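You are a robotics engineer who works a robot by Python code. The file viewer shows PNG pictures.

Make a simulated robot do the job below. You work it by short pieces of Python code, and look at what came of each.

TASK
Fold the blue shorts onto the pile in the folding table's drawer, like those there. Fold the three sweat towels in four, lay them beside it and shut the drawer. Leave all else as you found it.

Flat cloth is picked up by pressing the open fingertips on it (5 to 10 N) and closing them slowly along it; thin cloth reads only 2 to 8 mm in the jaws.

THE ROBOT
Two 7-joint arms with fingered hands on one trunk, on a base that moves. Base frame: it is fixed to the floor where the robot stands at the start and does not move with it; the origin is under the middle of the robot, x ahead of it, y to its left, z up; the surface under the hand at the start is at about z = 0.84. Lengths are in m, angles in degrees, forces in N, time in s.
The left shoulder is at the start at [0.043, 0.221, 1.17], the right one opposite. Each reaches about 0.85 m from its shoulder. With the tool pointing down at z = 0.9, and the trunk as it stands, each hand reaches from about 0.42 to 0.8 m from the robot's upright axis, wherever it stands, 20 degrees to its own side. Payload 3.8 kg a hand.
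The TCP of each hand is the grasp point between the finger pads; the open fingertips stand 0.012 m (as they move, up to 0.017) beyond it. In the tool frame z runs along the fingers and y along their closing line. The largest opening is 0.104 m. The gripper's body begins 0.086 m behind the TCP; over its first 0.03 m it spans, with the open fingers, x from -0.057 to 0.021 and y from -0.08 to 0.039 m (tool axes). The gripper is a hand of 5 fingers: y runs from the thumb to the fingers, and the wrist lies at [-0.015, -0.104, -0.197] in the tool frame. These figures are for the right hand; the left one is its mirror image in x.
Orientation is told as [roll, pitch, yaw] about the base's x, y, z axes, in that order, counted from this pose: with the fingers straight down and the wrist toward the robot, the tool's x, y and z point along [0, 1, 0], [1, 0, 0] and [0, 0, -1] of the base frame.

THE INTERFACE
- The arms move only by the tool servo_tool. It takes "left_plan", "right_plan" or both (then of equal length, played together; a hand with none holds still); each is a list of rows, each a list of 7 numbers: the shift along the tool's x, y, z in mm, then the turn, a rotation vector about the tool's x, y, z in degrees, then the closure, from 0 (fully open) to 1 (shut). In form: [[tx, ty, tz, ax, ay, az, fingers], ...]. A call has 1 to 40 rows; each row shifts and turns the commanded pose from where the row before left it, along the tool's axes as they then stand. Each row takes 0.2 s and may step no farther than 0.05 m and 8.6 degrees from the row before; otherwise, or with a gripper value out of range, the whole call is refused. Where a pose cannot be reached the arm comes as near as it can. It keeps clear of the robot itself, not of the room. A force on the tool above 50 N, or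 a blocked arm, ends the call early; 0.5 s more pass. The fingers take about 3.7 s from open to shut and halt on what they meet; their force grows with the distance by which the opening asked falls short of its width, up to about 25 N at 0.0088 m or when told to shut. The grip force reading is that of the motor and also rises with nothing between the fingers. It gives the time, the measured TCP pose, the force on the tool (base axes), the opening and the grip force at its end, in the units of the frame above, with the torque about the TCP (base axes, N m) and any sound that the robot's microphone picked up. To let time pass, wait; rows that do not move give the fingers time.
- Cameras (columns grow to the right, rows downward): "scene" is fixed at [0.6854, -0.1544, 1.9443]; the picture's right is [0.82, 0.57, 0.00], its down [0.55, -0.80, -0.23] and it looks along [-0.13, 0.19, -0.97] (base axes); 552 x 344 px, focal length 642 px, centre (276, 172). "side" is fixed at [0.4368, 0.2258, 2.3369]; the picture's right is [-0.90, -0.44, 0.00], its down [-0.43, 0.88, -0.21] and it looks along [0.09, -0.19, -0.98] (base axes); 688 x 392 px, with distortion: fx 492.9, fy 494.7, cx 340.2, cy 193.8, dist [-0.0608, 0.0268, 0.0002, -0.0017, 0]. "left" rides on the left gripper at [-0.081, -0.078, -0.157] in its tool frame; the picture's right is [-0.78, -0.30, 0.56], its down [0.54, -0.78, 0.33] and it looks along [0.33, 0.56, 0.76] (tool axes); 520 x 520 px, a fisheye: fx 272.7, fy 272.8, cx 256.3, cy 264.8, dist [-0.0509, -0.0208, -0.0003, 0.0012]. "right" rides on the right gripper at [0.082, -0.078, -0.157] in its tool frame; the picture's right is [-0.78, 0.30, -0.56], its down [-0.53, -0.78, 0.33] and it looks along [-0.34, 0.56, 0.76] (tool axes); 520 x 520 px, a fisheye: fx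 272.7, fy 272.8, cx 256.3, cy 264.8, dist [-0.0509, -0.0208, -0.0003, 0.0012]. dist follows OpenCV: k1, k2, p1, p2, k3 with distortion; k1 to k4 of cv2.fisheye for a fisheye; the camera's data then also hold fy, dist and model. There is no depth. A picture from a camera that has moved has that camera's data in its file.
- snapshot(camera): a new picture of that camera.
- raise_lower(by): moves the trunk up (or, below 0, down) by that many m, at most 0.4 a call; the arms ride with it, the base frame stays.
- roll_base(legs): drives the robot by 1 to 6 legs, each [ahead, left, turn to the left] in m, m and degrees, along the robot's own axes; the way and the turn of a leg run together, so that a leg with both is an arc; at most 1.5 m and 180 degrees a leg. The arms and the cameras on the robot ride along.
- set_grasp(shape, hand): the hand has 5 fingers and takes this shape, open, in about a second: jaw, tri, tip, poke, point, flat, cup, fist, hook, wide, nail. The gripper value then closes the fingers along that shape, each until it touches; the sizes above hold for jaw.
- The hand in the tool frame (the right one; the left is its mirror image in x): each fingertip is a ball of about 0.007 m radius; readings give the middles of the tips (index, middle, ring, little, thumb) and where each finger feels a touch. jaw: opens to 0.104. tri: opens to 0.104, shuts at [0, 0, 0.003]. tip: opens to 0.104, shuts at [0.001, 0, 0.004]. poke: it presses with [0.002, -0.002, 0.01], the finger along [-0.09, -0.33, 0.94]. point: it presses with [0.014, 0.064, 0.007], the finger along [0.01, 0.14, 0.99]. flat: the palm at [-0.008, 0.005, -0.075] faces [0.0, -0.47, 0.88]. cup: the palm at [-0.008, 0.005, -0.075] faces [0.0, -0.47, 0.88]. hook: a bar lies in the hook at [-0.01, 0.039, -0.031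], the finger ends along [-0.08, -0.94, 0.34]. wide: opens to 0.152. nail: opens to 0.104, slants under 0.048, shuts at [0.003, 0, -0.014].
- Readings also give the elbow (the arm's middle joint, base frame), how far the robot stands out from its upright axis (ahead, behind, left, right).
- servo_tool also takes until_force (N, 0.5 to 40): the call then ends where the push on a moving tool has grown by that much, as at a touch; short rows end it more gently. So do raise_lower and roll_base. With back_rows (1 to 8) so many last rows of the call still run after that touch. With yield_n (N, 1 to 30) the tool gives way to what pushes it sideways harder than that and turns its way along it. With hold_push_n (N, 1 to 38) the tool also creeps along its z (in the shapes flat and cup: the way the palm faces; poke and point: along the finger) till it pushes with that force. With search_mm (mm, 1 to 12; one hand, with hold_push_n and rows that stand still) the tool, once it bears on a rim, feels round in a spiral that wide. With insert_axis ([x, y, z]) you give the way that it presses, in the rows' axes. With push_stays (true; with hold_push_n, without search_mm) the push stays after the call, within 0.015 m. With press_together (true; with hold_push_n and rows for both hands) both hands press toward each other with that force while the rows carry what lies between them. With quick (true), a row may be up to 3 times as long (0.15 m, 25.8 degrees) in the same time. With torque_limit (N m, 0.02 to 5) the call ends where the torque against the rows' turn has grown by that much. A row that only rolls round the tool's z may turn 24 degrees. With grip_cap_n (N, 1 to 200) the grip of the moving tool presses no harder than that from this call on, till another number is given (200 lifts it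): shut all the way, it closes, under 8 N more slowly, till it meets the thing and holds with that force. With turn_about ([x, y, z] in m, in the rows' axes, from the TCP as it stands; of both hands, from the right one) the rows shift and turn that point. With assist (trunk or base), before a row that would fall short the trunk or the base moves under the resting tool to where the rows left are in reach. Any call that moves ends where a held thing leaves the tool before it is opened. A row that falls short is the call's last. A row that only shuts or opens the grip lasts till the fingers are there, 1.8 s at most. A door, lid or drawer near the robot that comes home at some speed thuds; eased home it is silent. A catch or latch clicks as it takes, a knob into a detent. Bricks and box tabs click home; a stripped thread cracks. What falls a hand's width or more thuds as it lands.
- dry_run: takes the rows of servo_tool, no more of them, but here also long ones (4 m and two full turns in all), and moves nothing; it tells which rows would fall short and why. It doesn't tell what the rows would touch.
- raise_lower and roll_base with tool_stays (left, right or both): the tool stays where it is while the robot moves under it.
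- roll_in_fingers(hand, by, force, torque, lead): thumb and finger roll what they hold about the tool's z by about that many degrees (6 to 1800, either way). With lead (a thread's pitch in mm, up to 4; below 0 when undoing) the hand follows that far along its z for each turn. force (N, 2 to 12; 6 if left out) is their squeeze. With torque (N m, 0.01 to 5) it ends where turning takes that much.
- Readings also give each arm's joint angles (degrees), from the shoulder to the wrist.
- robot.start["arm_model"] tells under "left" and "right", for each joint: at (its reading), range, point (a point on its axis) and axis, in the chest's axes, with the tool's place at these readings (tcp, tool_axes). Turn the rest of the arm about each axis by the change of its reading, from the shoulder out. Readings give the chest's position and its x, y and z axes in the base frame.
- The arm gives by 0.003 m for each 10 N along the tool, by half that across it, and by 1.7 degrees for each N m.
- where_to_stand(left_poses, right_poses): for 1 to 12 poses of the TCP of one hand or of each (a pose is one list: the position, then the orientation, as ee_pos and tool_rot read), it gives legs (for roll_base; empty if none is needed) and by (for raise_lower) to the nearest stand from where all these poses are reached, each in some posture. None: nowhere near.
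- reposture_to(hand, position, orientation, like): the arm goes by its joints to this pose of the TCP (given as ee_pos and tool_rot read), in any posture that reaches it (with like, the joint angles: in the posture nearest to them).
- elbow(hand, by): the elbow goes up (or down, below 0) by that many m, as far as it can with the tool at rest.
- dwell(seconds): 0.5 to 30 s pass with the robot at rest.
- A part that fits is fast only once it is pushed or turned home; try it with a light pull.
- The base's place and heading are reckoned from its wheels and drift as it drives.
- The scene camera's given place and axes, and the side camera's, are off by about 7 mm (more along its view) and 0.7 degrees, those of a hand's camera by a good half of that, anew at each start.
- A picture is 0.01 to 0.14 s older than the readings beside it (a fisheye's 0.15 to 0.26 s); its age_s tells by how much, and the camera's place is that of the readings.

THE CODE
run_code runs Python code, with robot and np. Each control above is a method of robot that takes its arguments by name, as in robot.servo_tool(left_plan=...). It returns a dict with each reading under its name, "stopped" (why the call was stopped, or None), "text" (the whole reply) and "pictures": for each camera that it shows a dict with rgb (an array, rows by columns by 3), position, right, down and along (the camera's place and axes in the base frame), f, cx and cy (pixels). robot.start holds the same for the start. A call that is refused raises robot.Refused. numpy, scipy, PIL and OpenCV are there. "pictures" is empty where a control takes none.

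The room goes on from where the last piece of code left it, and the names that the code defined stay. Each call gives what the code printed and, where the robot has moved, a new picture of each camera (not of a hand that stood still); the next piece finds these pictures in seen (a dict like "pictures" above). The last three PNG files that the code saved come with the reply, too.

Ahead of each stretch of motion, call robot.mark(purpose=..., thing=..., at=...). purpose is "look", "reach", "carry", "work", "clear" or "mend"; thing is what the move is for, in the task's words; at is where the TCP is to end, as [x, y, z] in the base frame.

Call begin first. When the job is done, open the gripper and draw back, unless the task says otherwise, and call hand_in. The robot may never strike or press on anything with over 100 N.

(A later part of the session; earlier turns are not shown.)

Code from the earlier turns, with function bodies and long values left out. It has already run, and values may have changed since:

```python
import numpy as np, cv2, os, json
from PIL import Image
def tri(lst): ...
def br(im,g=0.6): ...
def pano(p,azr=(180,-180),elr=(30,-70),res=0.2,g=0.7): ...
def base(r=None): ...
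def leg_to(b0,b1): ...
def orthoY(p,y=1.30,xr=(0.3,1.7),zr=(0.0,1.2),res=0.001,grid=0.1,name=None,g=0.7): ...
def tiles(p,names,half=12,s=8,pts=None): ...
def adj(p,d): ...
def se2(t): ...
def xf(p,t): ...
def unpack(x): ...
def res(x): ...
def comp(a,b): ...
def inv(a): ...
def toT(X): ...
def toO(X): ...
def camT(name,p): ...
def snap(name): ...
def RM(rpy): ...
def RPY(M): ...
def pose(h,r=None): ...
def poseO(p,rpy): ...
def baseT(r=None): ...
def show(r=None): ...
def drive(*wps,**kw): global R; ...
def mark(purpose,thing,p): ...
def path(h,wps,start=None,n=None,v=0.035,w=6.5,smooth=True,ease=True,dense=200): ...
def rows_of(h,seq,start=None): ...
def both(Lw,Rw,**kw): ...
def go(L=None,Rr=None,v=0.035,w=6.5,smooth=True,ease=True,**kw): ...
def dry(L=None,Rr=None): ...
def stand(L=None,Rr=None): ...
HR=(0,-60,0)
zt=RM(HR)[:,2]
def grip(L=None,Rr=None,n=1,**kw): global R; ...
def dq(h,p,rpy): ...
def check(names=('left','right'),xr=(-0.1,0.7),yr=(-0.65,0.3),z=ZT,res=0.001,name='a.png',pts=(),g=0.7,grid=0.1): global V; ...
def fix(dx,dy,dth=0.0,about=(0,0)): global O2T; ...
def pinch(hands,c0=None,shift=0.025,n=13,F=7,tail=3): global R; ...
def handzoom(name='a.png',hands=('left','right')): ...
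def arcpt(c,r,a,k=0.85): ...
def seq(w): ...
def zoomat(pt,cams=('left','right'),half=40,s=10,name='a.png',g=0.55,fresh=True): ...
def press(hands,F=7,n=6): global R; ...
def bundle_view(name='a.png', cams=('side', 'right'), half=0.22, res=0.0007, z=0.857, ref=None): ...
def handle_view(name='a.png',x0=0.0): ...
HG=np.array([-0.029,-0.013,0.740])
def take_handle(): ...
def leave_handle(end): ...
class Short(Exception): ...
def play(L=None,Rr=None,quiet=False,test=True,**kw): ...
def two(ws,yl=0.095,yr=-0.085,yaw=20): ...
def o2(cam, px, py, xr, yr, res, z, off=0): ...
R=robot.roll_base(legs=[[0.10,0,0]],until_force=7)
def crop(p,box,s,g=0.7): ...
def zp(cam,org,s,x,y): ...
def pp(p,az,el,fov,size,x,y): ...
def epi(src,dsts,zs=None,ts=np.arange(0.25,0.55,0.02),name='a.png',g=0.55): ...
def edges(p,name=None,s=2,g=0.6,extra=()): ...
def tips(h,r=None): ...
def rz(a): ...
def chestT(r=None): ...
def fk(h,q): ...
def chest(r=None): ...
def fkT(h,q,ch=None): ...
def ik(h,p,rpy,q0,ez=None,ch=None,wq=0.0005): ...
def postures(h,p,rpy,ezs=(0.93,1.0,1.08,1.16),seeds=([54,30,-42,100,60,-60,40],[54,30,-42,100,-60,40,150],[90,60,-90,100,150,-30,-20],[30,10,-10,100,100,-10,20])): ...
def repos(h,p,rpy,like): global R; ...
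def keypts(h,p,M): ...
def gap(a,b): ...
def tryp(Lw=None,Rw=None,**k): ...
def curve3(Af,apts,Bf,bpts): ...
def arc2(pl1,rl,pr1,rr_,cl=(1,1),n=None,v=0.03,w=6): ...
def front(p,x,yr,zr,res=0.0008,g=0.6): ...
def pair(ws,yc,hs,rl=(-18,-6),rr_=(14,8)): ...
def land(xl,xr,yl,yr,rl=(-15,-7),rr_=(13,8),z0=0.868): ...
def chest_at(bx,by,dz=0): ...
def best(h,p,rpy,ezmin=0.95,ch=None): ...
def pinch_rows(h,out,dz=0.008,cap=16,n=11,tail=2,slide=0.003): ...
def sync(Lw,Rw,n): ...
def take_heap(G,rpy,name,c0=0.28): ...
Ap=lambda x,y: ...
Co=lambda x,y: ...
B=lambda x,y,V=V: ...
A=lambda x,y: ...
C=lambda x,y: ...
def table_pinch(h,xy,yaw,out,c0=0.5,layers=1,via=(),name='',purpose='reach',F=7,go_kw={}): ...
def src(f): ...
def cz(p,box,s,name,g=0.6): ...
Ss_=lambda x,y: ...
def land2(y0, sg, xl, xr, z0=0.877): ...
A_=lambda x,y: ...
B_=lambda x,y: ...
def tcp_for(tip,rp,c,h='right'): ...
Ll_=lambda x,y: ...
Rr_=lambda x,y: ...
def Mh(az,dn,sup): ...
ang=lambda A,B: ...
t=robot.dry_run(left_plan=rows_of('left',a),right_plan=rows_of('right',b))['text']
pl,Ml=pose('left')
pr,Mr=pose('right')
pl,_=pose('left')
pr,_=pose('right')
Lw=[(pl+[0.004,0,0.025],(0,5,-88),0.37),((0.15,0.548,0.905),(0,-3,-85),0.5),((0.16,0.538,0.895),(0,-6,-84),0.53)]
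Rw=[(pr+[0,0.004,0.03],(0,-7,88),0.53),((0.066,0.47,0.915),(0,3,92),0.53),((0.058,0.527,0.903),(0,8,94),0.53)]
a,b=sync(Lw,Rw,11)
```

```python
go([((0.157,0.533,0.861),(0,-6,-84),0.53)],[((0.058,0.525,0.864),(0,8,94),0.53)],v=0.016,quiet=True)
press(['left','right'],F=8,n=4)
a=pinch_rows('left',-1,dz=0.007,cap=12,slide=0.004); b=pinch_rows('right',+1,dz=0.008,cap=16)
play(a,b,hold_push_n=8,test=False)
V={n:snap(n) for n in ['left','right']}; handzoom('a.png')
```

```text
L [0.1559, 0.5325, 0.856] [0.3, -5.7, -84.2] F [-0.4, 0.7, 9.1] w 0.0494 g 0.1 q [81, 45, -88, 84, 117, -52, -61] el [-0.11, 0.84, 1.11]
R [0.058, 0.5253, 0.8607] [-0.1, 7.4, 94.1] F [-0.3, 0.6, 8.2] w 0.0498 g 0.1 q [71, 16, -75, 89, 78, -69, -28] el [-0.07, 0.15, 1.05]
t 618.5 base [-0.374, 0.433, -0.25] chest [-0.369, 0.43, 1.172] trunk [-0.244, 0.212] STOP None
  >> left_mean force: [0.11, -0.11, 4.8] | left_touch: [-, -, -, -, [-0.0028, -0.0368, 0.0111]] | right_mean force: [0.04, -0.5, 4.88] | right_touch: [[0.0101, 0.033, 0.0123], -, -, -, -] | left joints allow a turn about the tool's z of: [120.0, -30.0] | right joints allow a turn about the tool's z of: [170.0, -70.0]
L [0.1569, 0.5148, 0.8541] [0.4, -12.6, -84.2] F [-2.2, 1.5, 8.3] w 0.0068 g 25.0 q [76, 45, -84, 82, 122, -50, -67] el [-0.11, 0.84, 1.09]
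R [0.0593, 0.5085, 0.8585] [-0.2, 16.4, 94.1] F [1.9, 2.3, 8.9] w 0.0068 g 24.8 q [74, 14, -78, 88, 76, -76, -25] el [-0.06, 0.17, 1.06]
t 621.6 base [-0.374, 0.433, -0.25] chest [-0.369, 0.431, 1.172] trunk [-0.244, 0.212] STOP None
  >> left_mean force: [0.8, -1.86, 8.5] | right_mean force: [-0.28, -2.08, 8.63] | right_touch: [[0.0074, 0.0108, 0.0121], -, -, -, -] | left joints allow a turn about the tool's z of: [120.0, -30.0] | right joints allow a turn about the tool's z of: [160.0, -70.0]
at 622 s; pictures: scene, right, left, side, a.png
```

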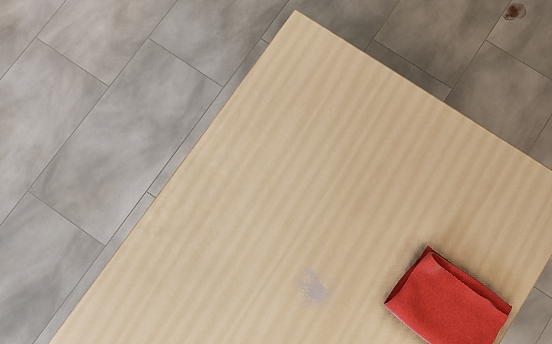

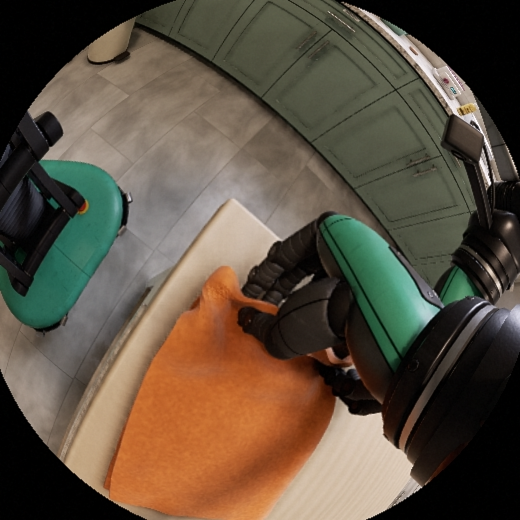

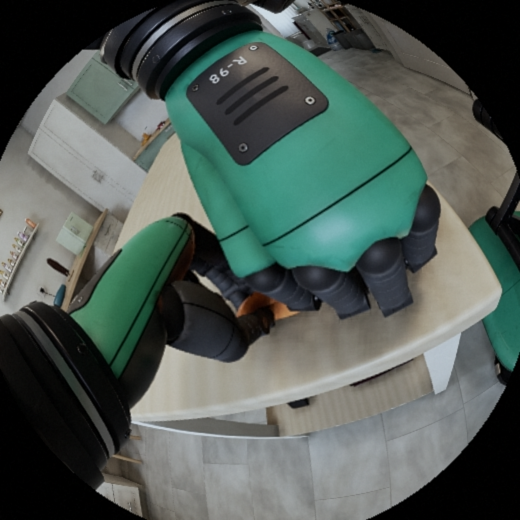

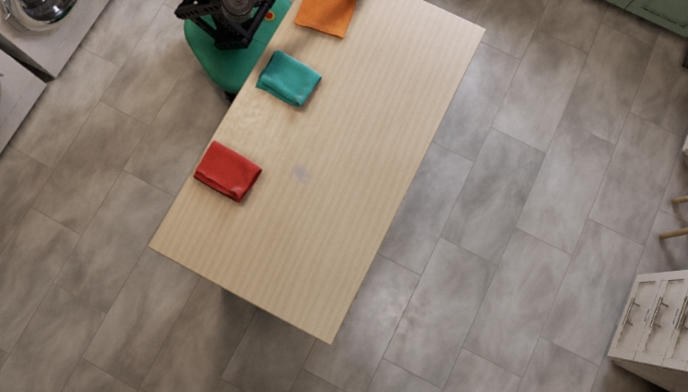

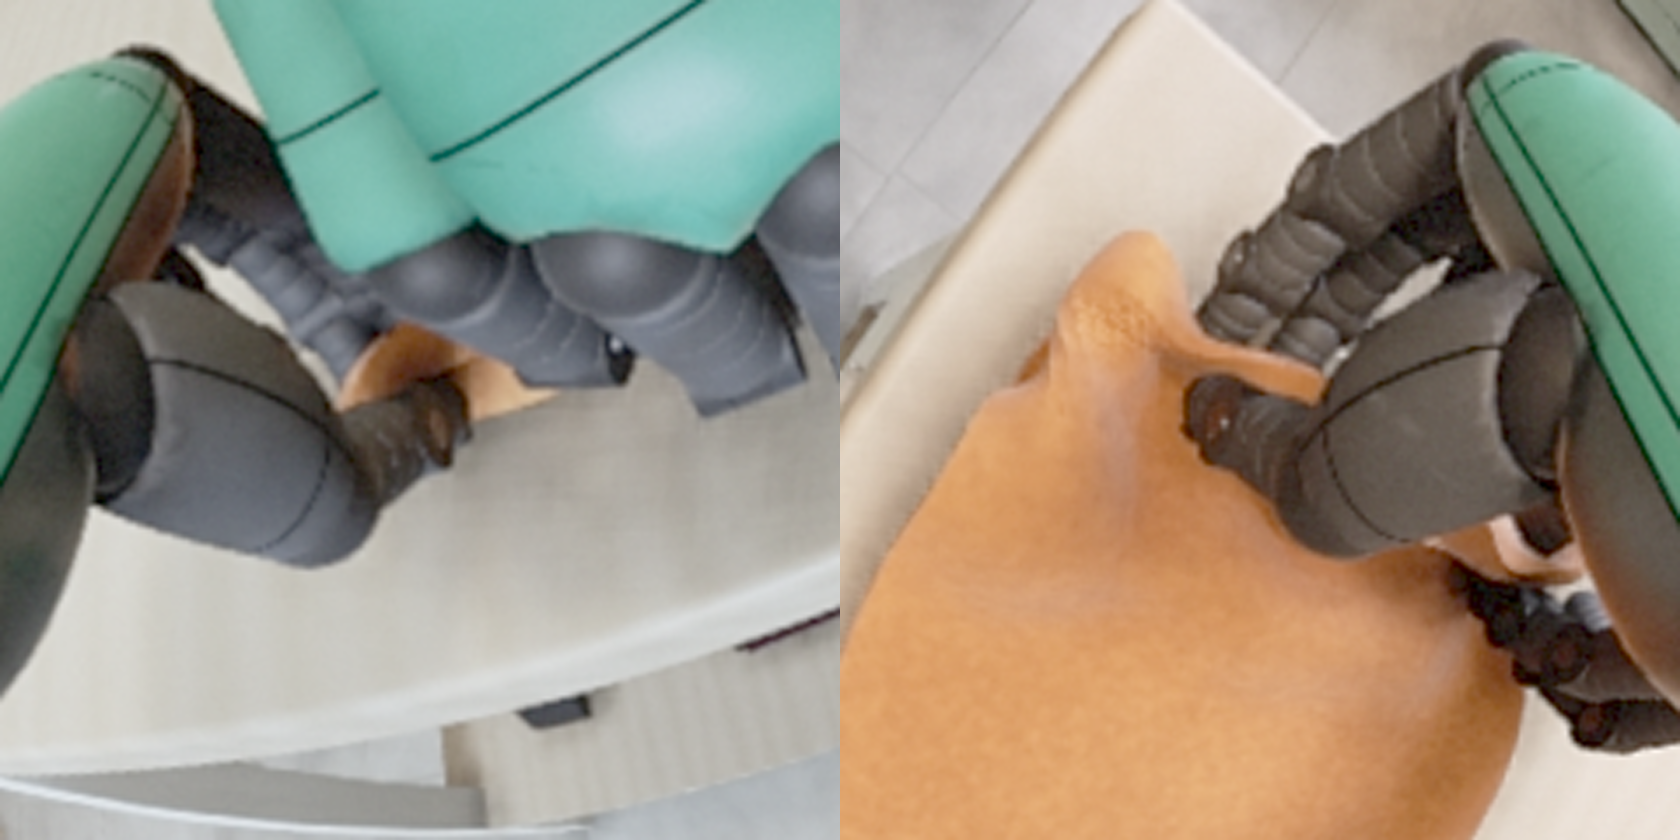

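```python
ys=[(0.005,0.882,-11,14),(0.034,0.918,-7,6),(0.087,0.935,0,-7),(0.14,0.922,8,-21),(0.176,0.898,13,-30)]
Lw=[((0.157+0.105*d,0.515-d+0.02*d,z),(0,pl,-84),1) for d,z,pl,pr in ys]
Rw=[((0.059+0.105*d,0.5085-d,z+0.003),(0,pr,94),1) for d,z,pl,pr in ys]
a,b=sync(Lw,Rw,18); print(gap(a,b))
mark('work','orange sweat towel',Rw[-1][0]); play(a,b)
check(('left','right'),xr=(-0.03,0.27),yr=(0.2,0.55),z=0.850,res=0.0004,grid=0.05); handzoom('b.png')
```

```text
([0.09, 0.09, 0.1, 0.1, 0.1, 0.1, 0.1, 0.1, 0.1, 0.1, 0.1, 0.1, 0.1, 0.1, 0.1, 0.1, 0.1, 0.1], [0.1, 0.1, 0.1, 0.1, 0.1, 0.1, 0.1, 0.1, 0.1, 0.1, 0.1, 0.1, 0.1, 0.1, 0.1, 0.1, 0.1, 0.1])
L [0.1769, 0.3436, 0.8911] [-0.4, 13.3, -83.9] F [-0.7, -0.4, 0.2] w 0.0015 g 24.6 q [94, 4, -96, 56, 105, -63, -35] el [-0.04, 0.64, 1.15]
R [0.0781, 0.3304, 0.898] [0.2, -29.6, 93.8] F [0.2, 1.4, -0.4] w 0.0023 g 25.1 q [44, 50, -44, 95, 122, -67, -76] el [-0.19, -0.0, 1.02]
t 625.8 base [-0.374, 0.432, -0.25] chest [-0.367, 0.43, 1.172] trunk [-0.244, 0.212] STOP None
  >> left joints allow a turn about the tool's z of: [20.0, -130.0] | right joints allow a turn about the tool's z of: [50.0, -120.0]
at 627 s; pictures: scene, right, left, side, a.png, b.png
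```

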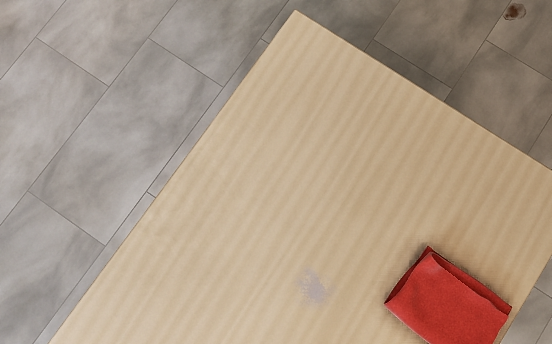

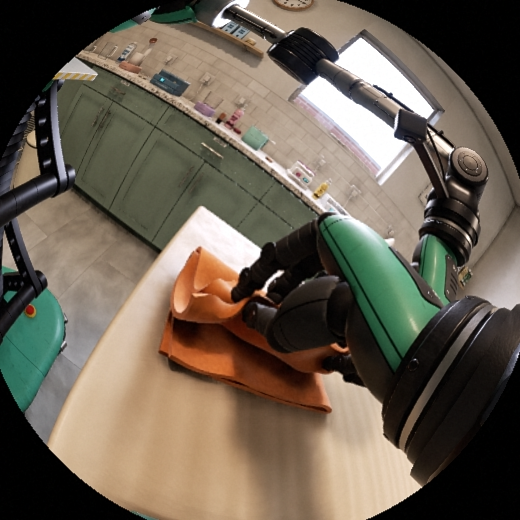

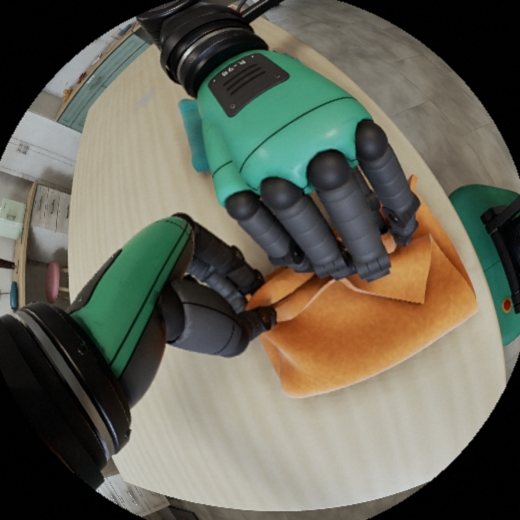

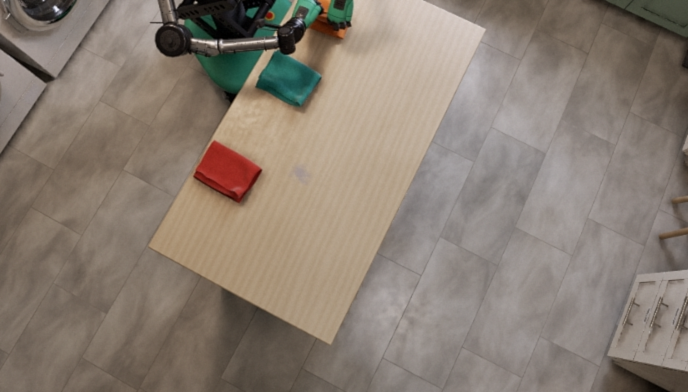

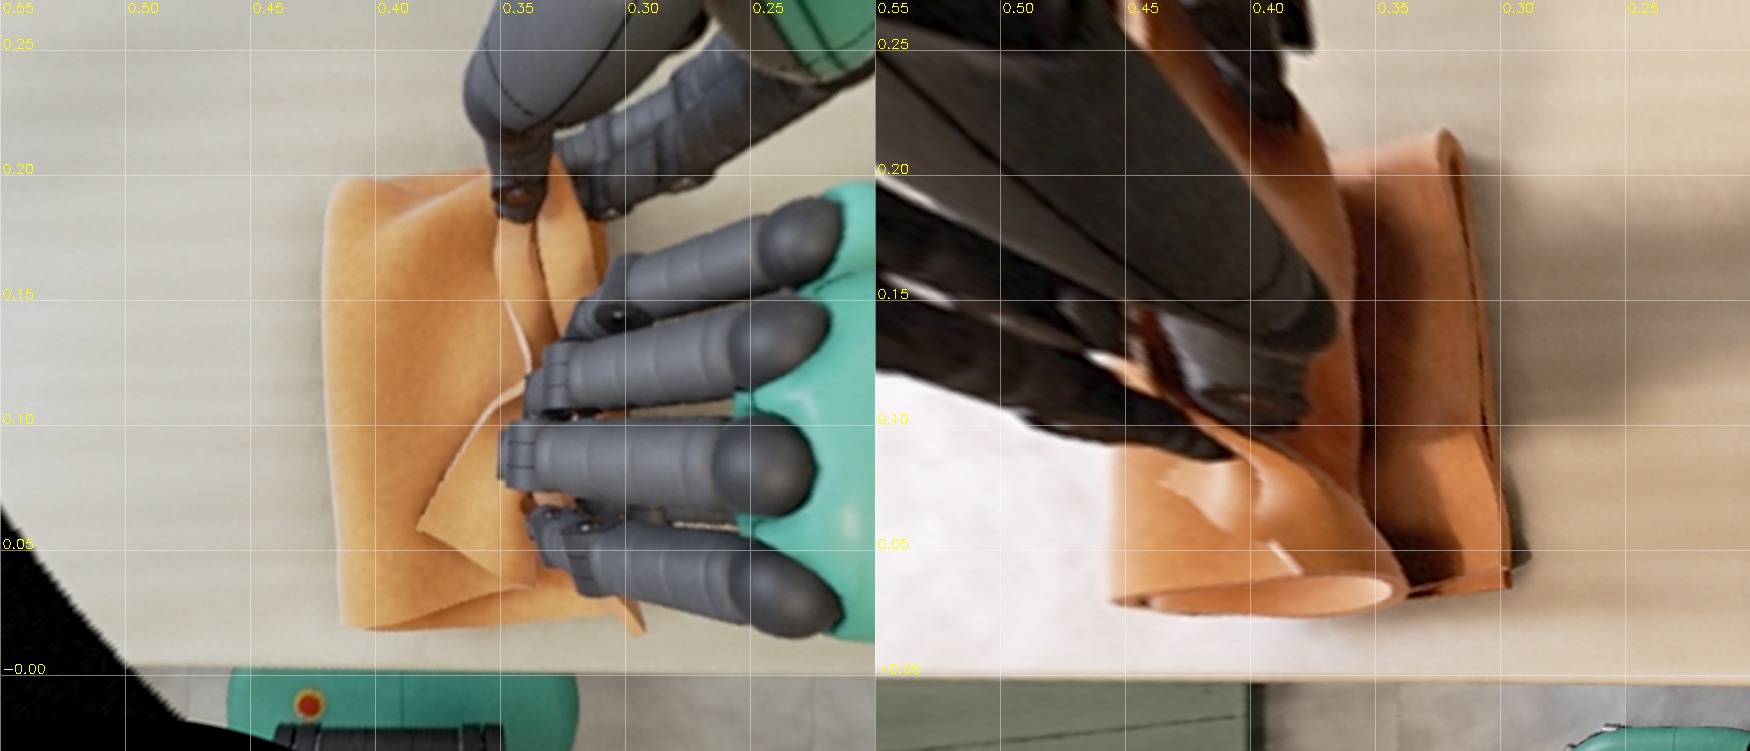

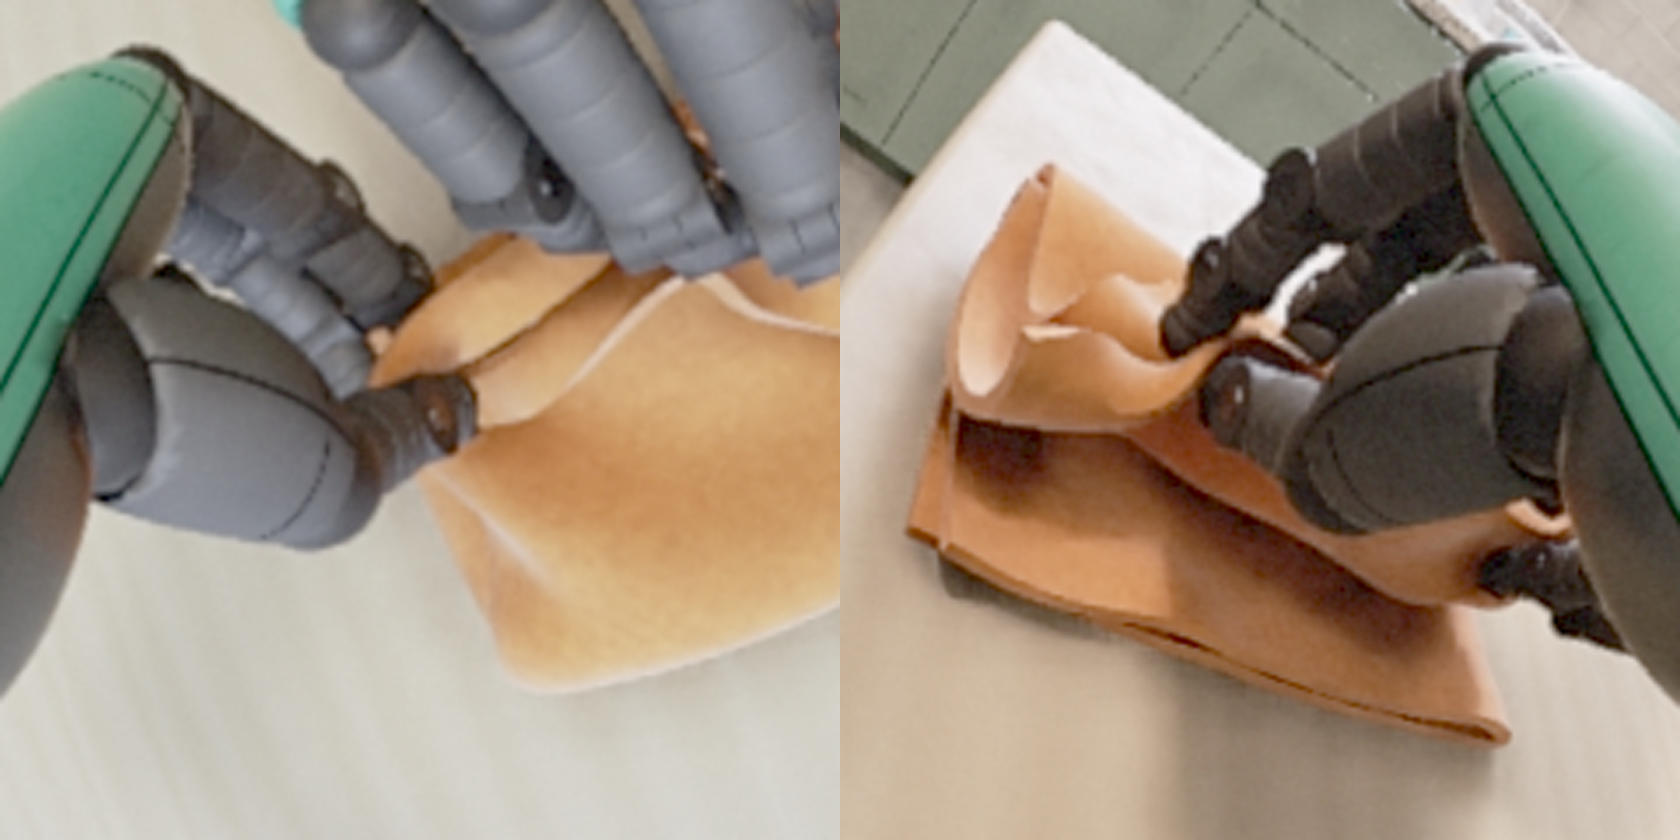

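```python
Wp=[(0.008,0.008,15,-33,1),(0.002,0.002,17,-35,1),(0,0,17,-34,0.93),(-0.003,0,15,-30,0.86),(-0.009,0,12,-25,0.79),(-0.018,0,9,-20,0.72),(-0.029,0.0,6,-15,0.66),(-0.041,0.001,3,-11,0.61),(-0.054,0.004,1,-8,0.57),(-0.066,0.016,0,-6,0.53),(-0.073,0.04,0,-5,0.5),(-0.075,0.065,0,-5,0.48)]
a=seq([((0.176-0.1*min(d,0),0.351+(d if i>1 else -d*0.6),0.881+dz),(0,pl,-84),c) for i,(d,dz,pl,pr,c) in enumerate(Wp)])
b=seq([((0.079-0.1*min(d,0),0.321+d*(0.8 if d<0 else 1),0.884+dz),(0,pr,94),c) for d,dz,pl,pr,c in Wp])
mark('clear','orange sweat towel',b[-1][0]); play(a,b)
check(('left','right'),xr=(-0.03,0.27),yr=(0.2,0.55),z=0.858,res=0.0004,grid=0.05)
zoomat((0.1,0.36,0.855),cams=(V['left'],V['right']),half=100,s=4,name='b.png')
```

```text
L [0.1831, 0.2754, 0.9469] [0.1, 0.2, -84.3] F [0.0, -0.4, 0.0] w 0.0528 g 0.1 q [94, 0, -90, 53, 110, -58, -38] el [-0.04, 0.62, 1.16]
R [0.086, 0.2611, 0.9483] [-0.2, -5.2, 94.0] F [-0.1, -0.0, 0.2] w 0.0532 g 0.1 q [60, 56, -49, 100, 108, -80, -59] el [-0.17, -0.02, 1.08]
t 629.5 base [-0.374, 0.433, -0.25] chest [-0.368, 0.43, 1.172] trunk [-0.244, 0.212] STOP None
  >> left joints allow a turn about the tool's z of: [20.0, -110.0] | right joints allow a turn about the tool's z of: [200.0, -90.0]
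at 630 s; pictures: scene, right, left, side, a.png, b.png
```

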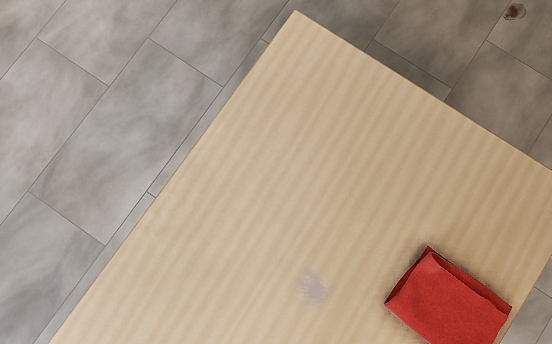

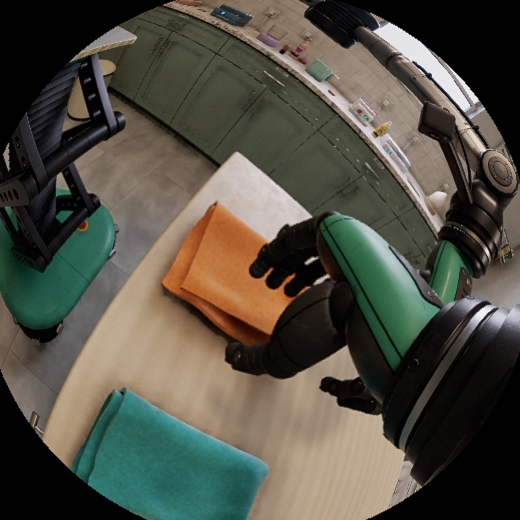

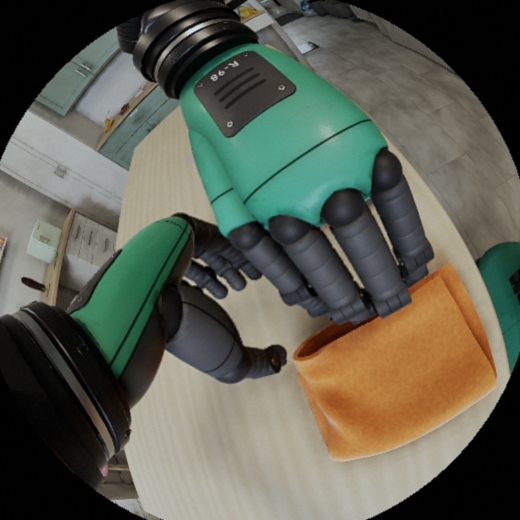

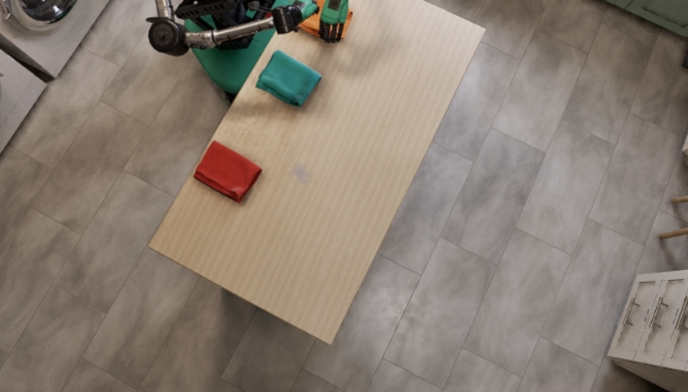

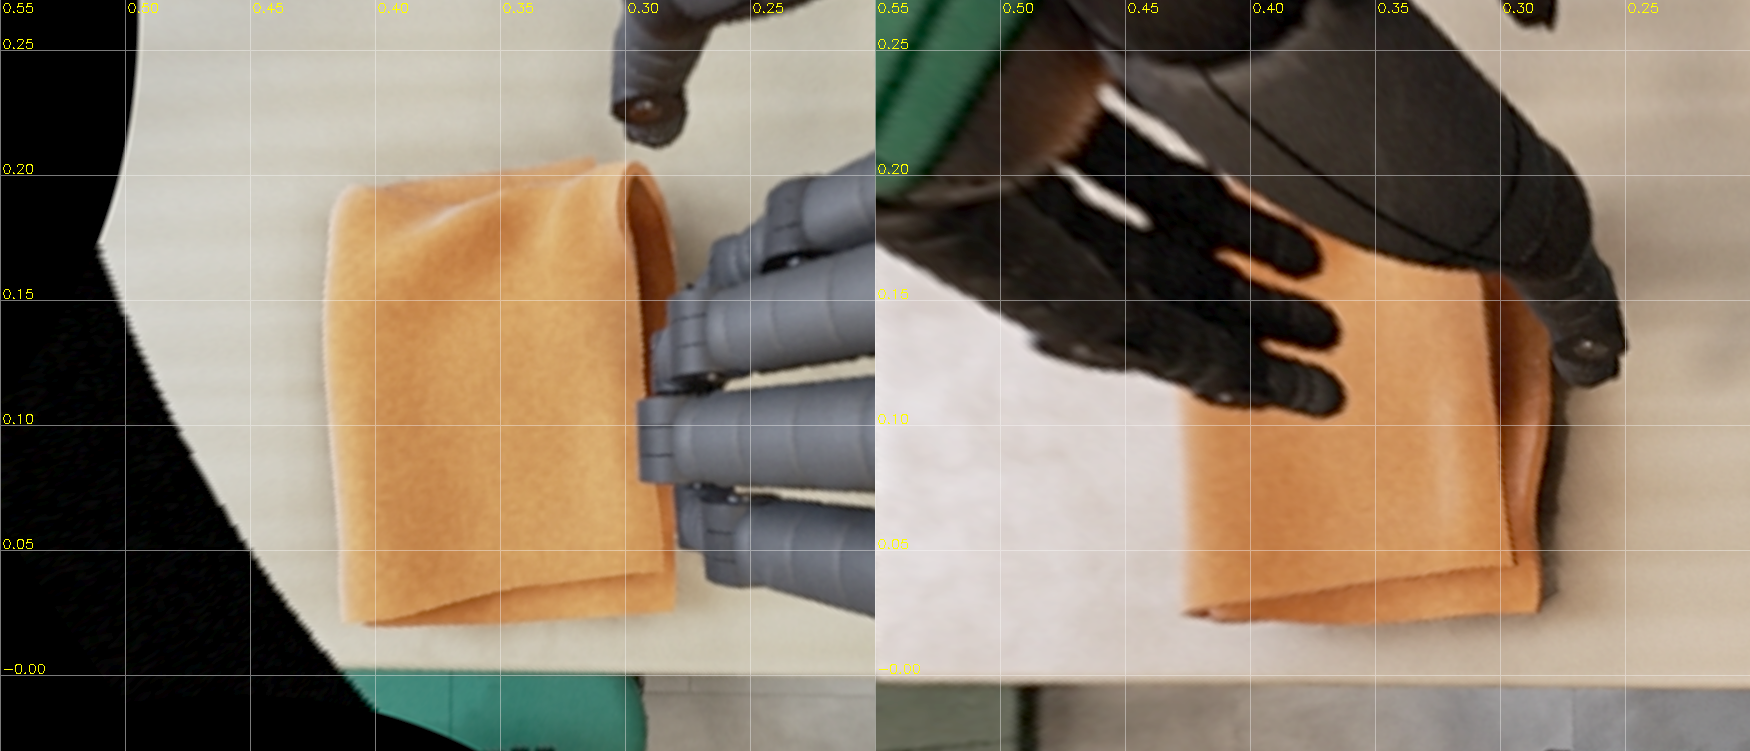

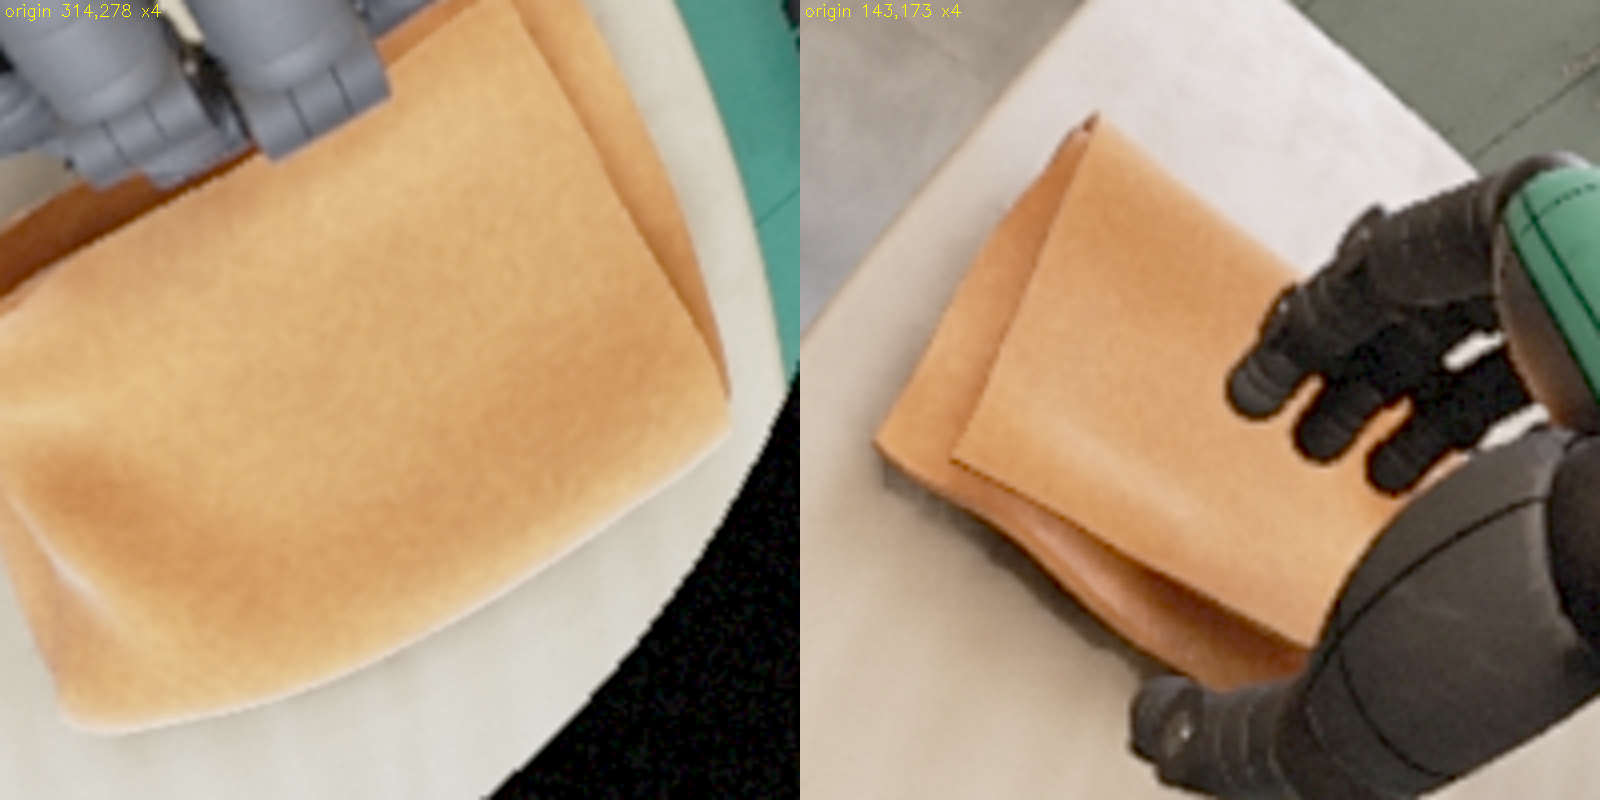

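```python
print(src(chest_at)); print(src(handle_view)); print(HG,HR,zt)
def tb(h,b,P,dz=0):
    ch=chest_at(b[0],b[1],dz); out=[]
    for p,r in P:
        x=best(h,p,r,ezmin=0.85,ch=ch); out.append(None if x is None else x[0])
    return out
for bx in (-0.68,-0.72):
    print('open',bx,tb('right',(bx,0.2),[((x,0.017,0.744),(0,-60,0)) for x in (-0.029,-0.15,-0.27,-0.331)]))
for bx in (-0.645,-0.70,-0.74):
  for dz in (0,-0.08):
    P=lambda y:[((0.05,y,0.83),(0,-45,0)),((-0.05,y,0.97),(0,-45,0)),((-0.075,y,0.83),(0,-28,0)),((-0.168,y,0.72),(0,-8,0)),((-0.19,y,0.72),(0,-3,0))]
    print(bx,dz,'L',tb('left',(bx,0.25),P(0.38),dz),'R',tb('right',(bx,0.25),P(0.1)[:2]+P(0.225)[2:],dz))
```

```text
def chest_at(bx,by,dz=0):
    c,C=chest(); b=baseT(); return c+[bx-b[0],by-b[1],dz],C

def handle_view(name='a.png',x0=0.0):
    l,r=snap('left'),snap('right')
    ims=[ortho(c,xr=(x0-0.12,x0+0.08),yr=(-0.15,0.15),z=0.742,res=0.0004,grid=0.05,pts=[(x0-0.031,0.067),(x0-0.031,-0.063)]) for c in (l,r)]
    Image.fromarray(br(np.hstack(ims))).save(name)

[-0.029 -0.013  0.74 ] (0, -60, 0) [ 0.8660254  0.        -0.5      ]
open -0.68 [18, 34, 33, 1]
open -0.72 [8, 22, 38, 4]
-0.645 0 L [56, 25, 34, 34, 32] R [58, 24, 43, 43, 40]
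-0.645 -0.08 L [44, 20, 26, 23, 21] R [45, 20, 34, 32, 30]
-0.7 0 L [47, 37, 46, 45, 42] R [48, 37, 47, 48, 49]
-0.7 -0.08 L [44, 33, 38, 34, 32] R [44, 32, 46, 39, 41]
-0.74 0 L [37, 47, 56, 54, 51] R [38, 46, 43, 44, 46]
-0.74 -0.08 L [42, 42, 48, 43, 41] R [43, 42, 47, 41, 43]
at 630 s; pictures: none, as the robot has not moved
```

```python
HGr=np.array([-0.029,0.017,0.744])
mark('reach',"drawer's handle",HGr)
drive((-0.70,0.22,0))
Lw=[((-0.12,0.2,0.98),(0,-12,-50),0.42),((-0.085,0.33,0.98),(0,-28,-8),0.3)]
Rw=[((-0.22,0.02,0.92),(0,-25,45),0.52),((-0.16,0.017,0.82),(0,-52,5),0.58)]
a,b=sync(Lw,Rw,21); print(gap(a,b))
t=robot.dry_run(left_plan=rows_of('left',a),right_plan=rows_of('right',b))['text']; print(t[:300])
if 'short' not in t:
    play(a,b); handle_view('a.png')
    V={n:snap(n) for n in ['left','right','side']}
    Image.fromarray(np.hstack([edges(V['left'],s=1.7),edges(V['right'],s=1.7,extra=[(-0.031,0.067,0.742),(-0.031,-0.063,0.742)])])).save('b.png')
```

```text
L [-0.1562, 0.0562, 0.947] [0.1, 0.2, -84.2] F [0.1, -0.5, 0.0] w 0.0528 g 0.0 q [94, 0, -90, 53, 110, -58, -38] el [-0.38, 0.4, 1.16]
R [-0.2526, 0.0418, 0.9482] [-0.2, -5.3, 94.1] F [-0.4, 0.3, -0.1] w 0.0536 g 0.2 q [60, 56, -49, 100, 108, -80, -59] el [-0.51, -0.24, 1.08]
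t 632.8 base [-0.712, 0.211, -0.25] chest [-0.707, 0.21, 1.172] trunk [-0.244, 0.212] STOP None
([0.1, 0.1, 0.11, 0.11, 0.12, 0.13, 0.15, 0.16, 0.18, 0.2, 0.22, 0.23, 0.25, 0.27, 0.28, 0.29, 0.3, 0.3, 0.3, 0.31, 0.31], [0.1, 0.11, 0.11, 0.12, 0.13, 0.15, 0.16, 0.18, 0.19, 0.21, 0.22, 0.24, 0.25, 0.27, 0.28, 0.3, 0.31, 0.33, 0.34, 0.35, 0.36])
every row is in reach
left fingertips at the last pose, as now bent (base frame): [[1.043, -0.553, 0.992], [1.04, -0.57, 0.992], [1.038, -0.587, 0.994], [1.04, -0.602, 1.007], [1.102, -0.572, 0.96]]
right fingertips at the last pose, as now bent (base frame): [[1.14, -0.263, 0.844], [1.139, -0.246, 
L [-0.0844, 0.3309, 0.9797] [0.0, -28.0, -7.9] F [-0.1, -0.5, 0.1] w 0.0711 g 0.0 q [92, 50, -95, 109, 21, -52, 79] el [-0.46, 0.64, 1.15]
R [-0.1595, 0.018, 0.8203] [0.0, -52.0, 5.0] F [-2.4, -0.1, 1.2] w 0.0433 g 0.0 q [-6, 8, -4, 106, -16, -3, 23] el [-0.71, -0.05, 0.88]
t 637.5 base [-0.712, 0.211, -0.25] chest [-0.706, 0.21, 1.171] trunk [-0.244, 0.212] STOP None
  >> left joints allow a turn about the tool's z of: [40.0, -130.0] | right joints allow a turn about the tool's z of: [10.0, -290.0]
at 637 s; pictures: scene, right, left, side, a.png, b.png
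```

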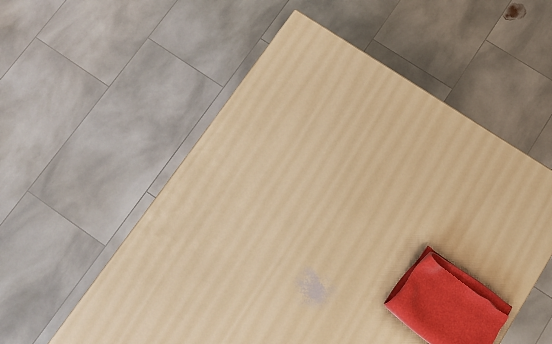

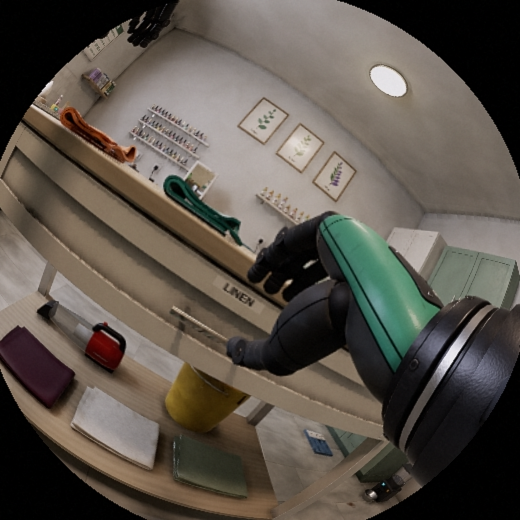

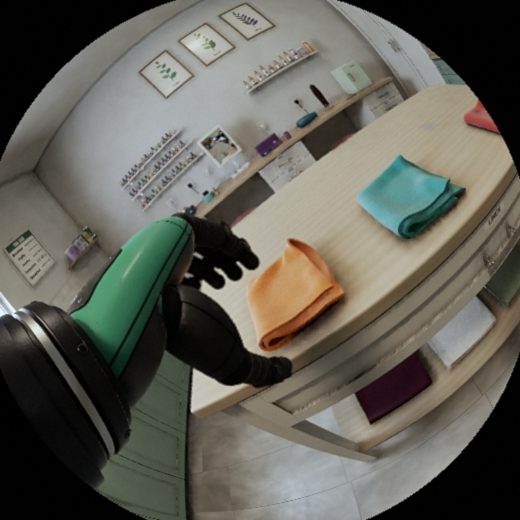

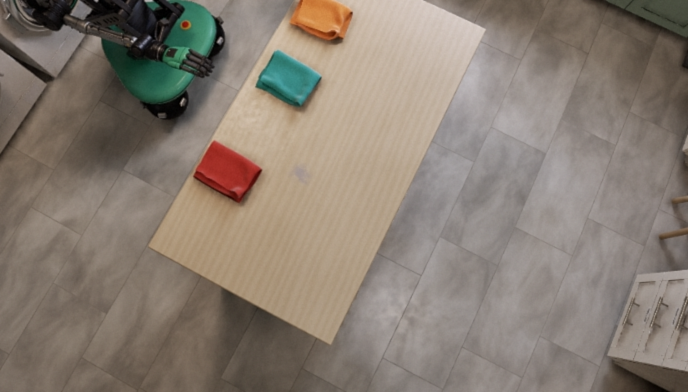

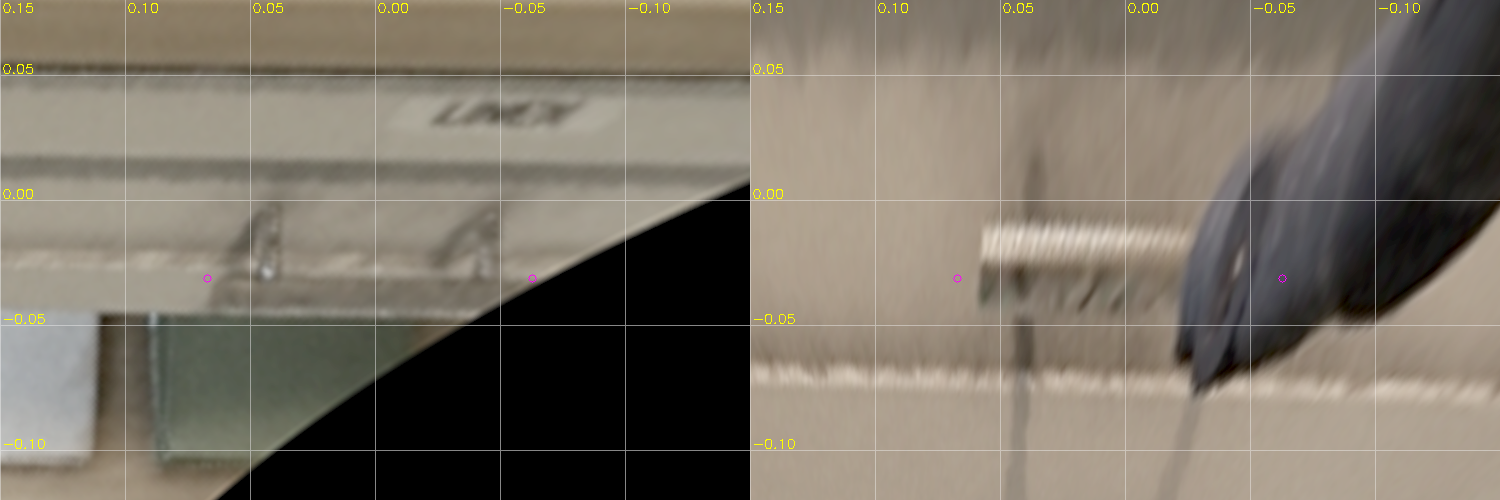

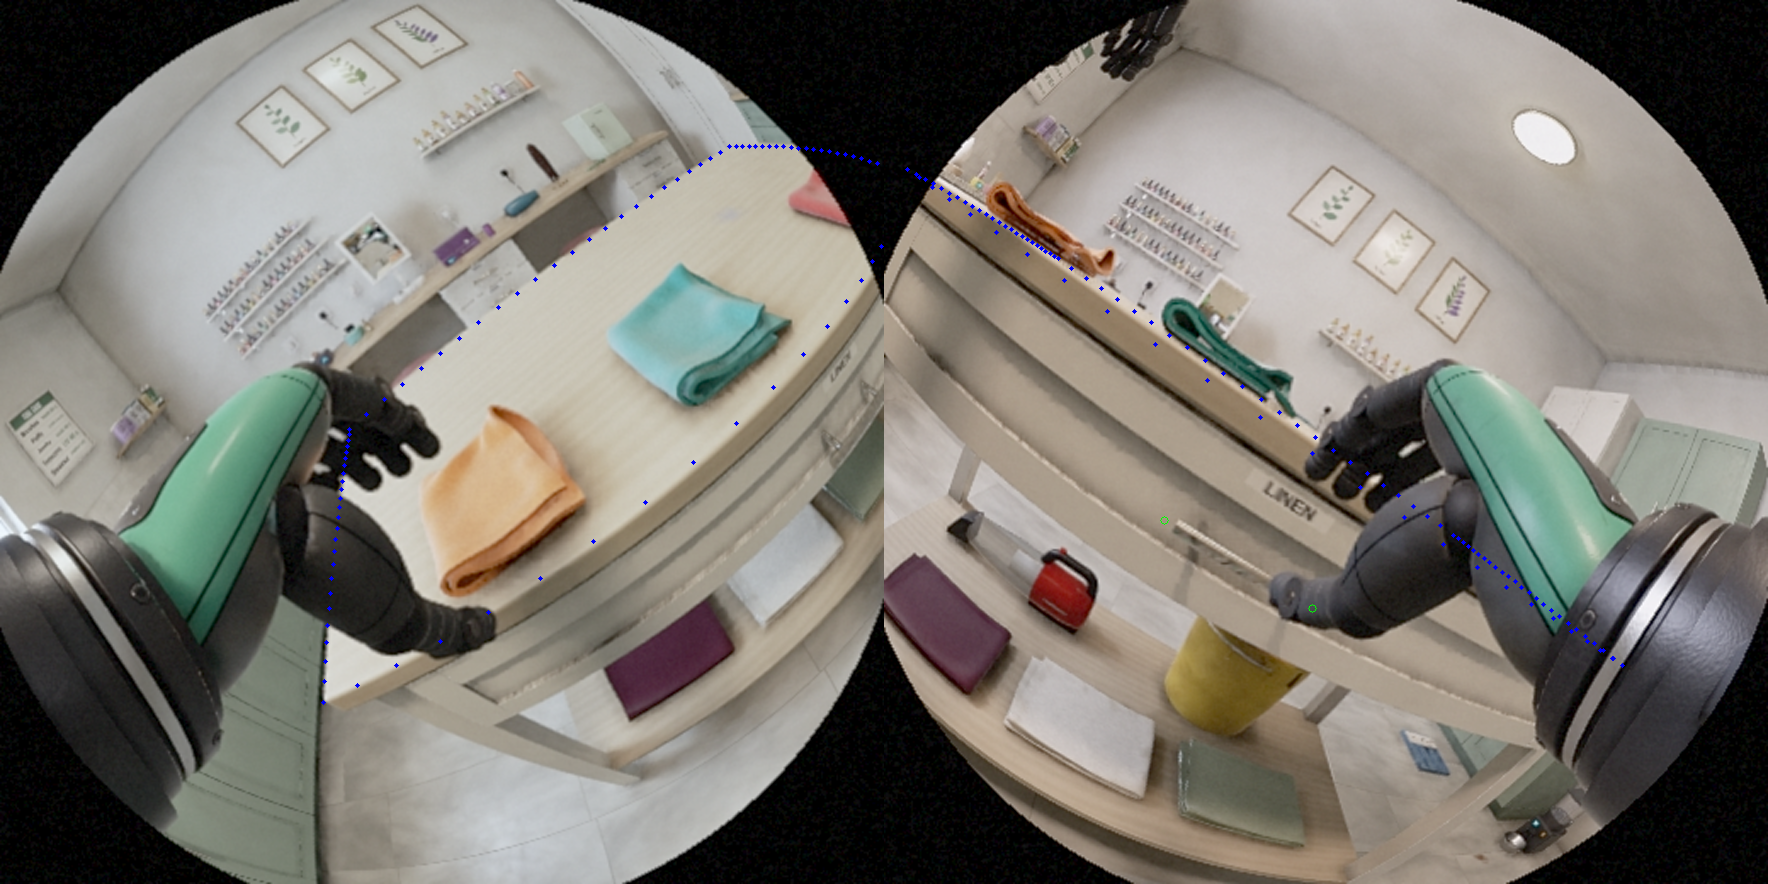

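```python
HGr=np.array([-0.029,0.011,0.742])
go(None,[(HGr-0.07*zt+[0,0,-0.003],HR,0.6),(HGr-0.018*zt,HR,0.6)],quiet=True)
go(None,[(HGr,HR,0.6)],v=0.007,ease=False,until_force=5)
grip(Rr=1.0,n=1); print(R.get('right_touch'))
p,M=pose('right')
for d in (0.24,0.27,0.30): print(d,tryp(None,[(p+[-d,0,0],M,1)],v=0.025)[1][:200])
```

```text
L [-0.0845, 0.331, 0.98] [0.1, -28.0, -8.0] F [0.2, -0.4, 0.1] w 0.0711 g 0.0 q [92, 50, -95, 109, 21, -52, 79] el [-0.46, 0.64, 1.15]
R [-0.0301, 0.0106, 0.7426] [0.1, -60.0, -0.1] F [-4.7, 0.1, 1.6] w 0.0414 g 0.0 q [25, -1, 1, 50, -2, 29, 0] el [-0.55, -0.01, 0.9]
t 640.3 base [-0.712, 0.211, -0.25] chest [-0.707, 0.211, 1.172] trunk [-0.244, 0.212] STOP None
  >> right_touch: [-, [-0.0101, 0.0454, -0.0009], -, -, -] | right joints allow a turn about the tool's z of: [30.0, -300.0]
L [-0.0842, 0.331, 0.9794] [-0.0, -28.0, -8.0] F [0.2, -0.3, 0.1] w 0.0711 g 0.1 q [92, 50, -95, 109, 21, -52, 79] el [-0.46, 0.64, 1.15]
R [-0.0287, 0.0106, 0.741] [0.0, -59.8, 0.0] F [-1.0, 0.1, 1.3] w 0.0011 g 24.5 q [26, -1, 1, 49, -2, 29, 0] el [-0.54, -0.01, 0.9]
t 642.2 base [-0.712, 0.211, -0.25] chest [-0.706, 0.211, 1.172] trunk [-0.244, 0.212] STOP None
  >> left_mean force: [-0.16, 0.31, 0.14] | right_mean force: [3.28, -0.14, 1.36] | right_touch: [[0.0061, 0.002, -0.0059], -, [-0.0281, -0.0004, -0.0046], [-0.0428, 0.0018, -0.01], [0.0001, -0.0081, -0.0058]] | right joints allow a turn about the tool's z of: [30.0, -300.0]
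[[0.0061, 0.002, -0.0059], None, [-0.0281, -0.0004, -0.0046], [-0.0428, 0.0018, -0.01], [0.0001, -0.0081, -0.0058]]
0.24 every row is in reach
0.27 every row is in reach
0.3 every row is in reach
at 642 s; pictures: scene, right, side
```

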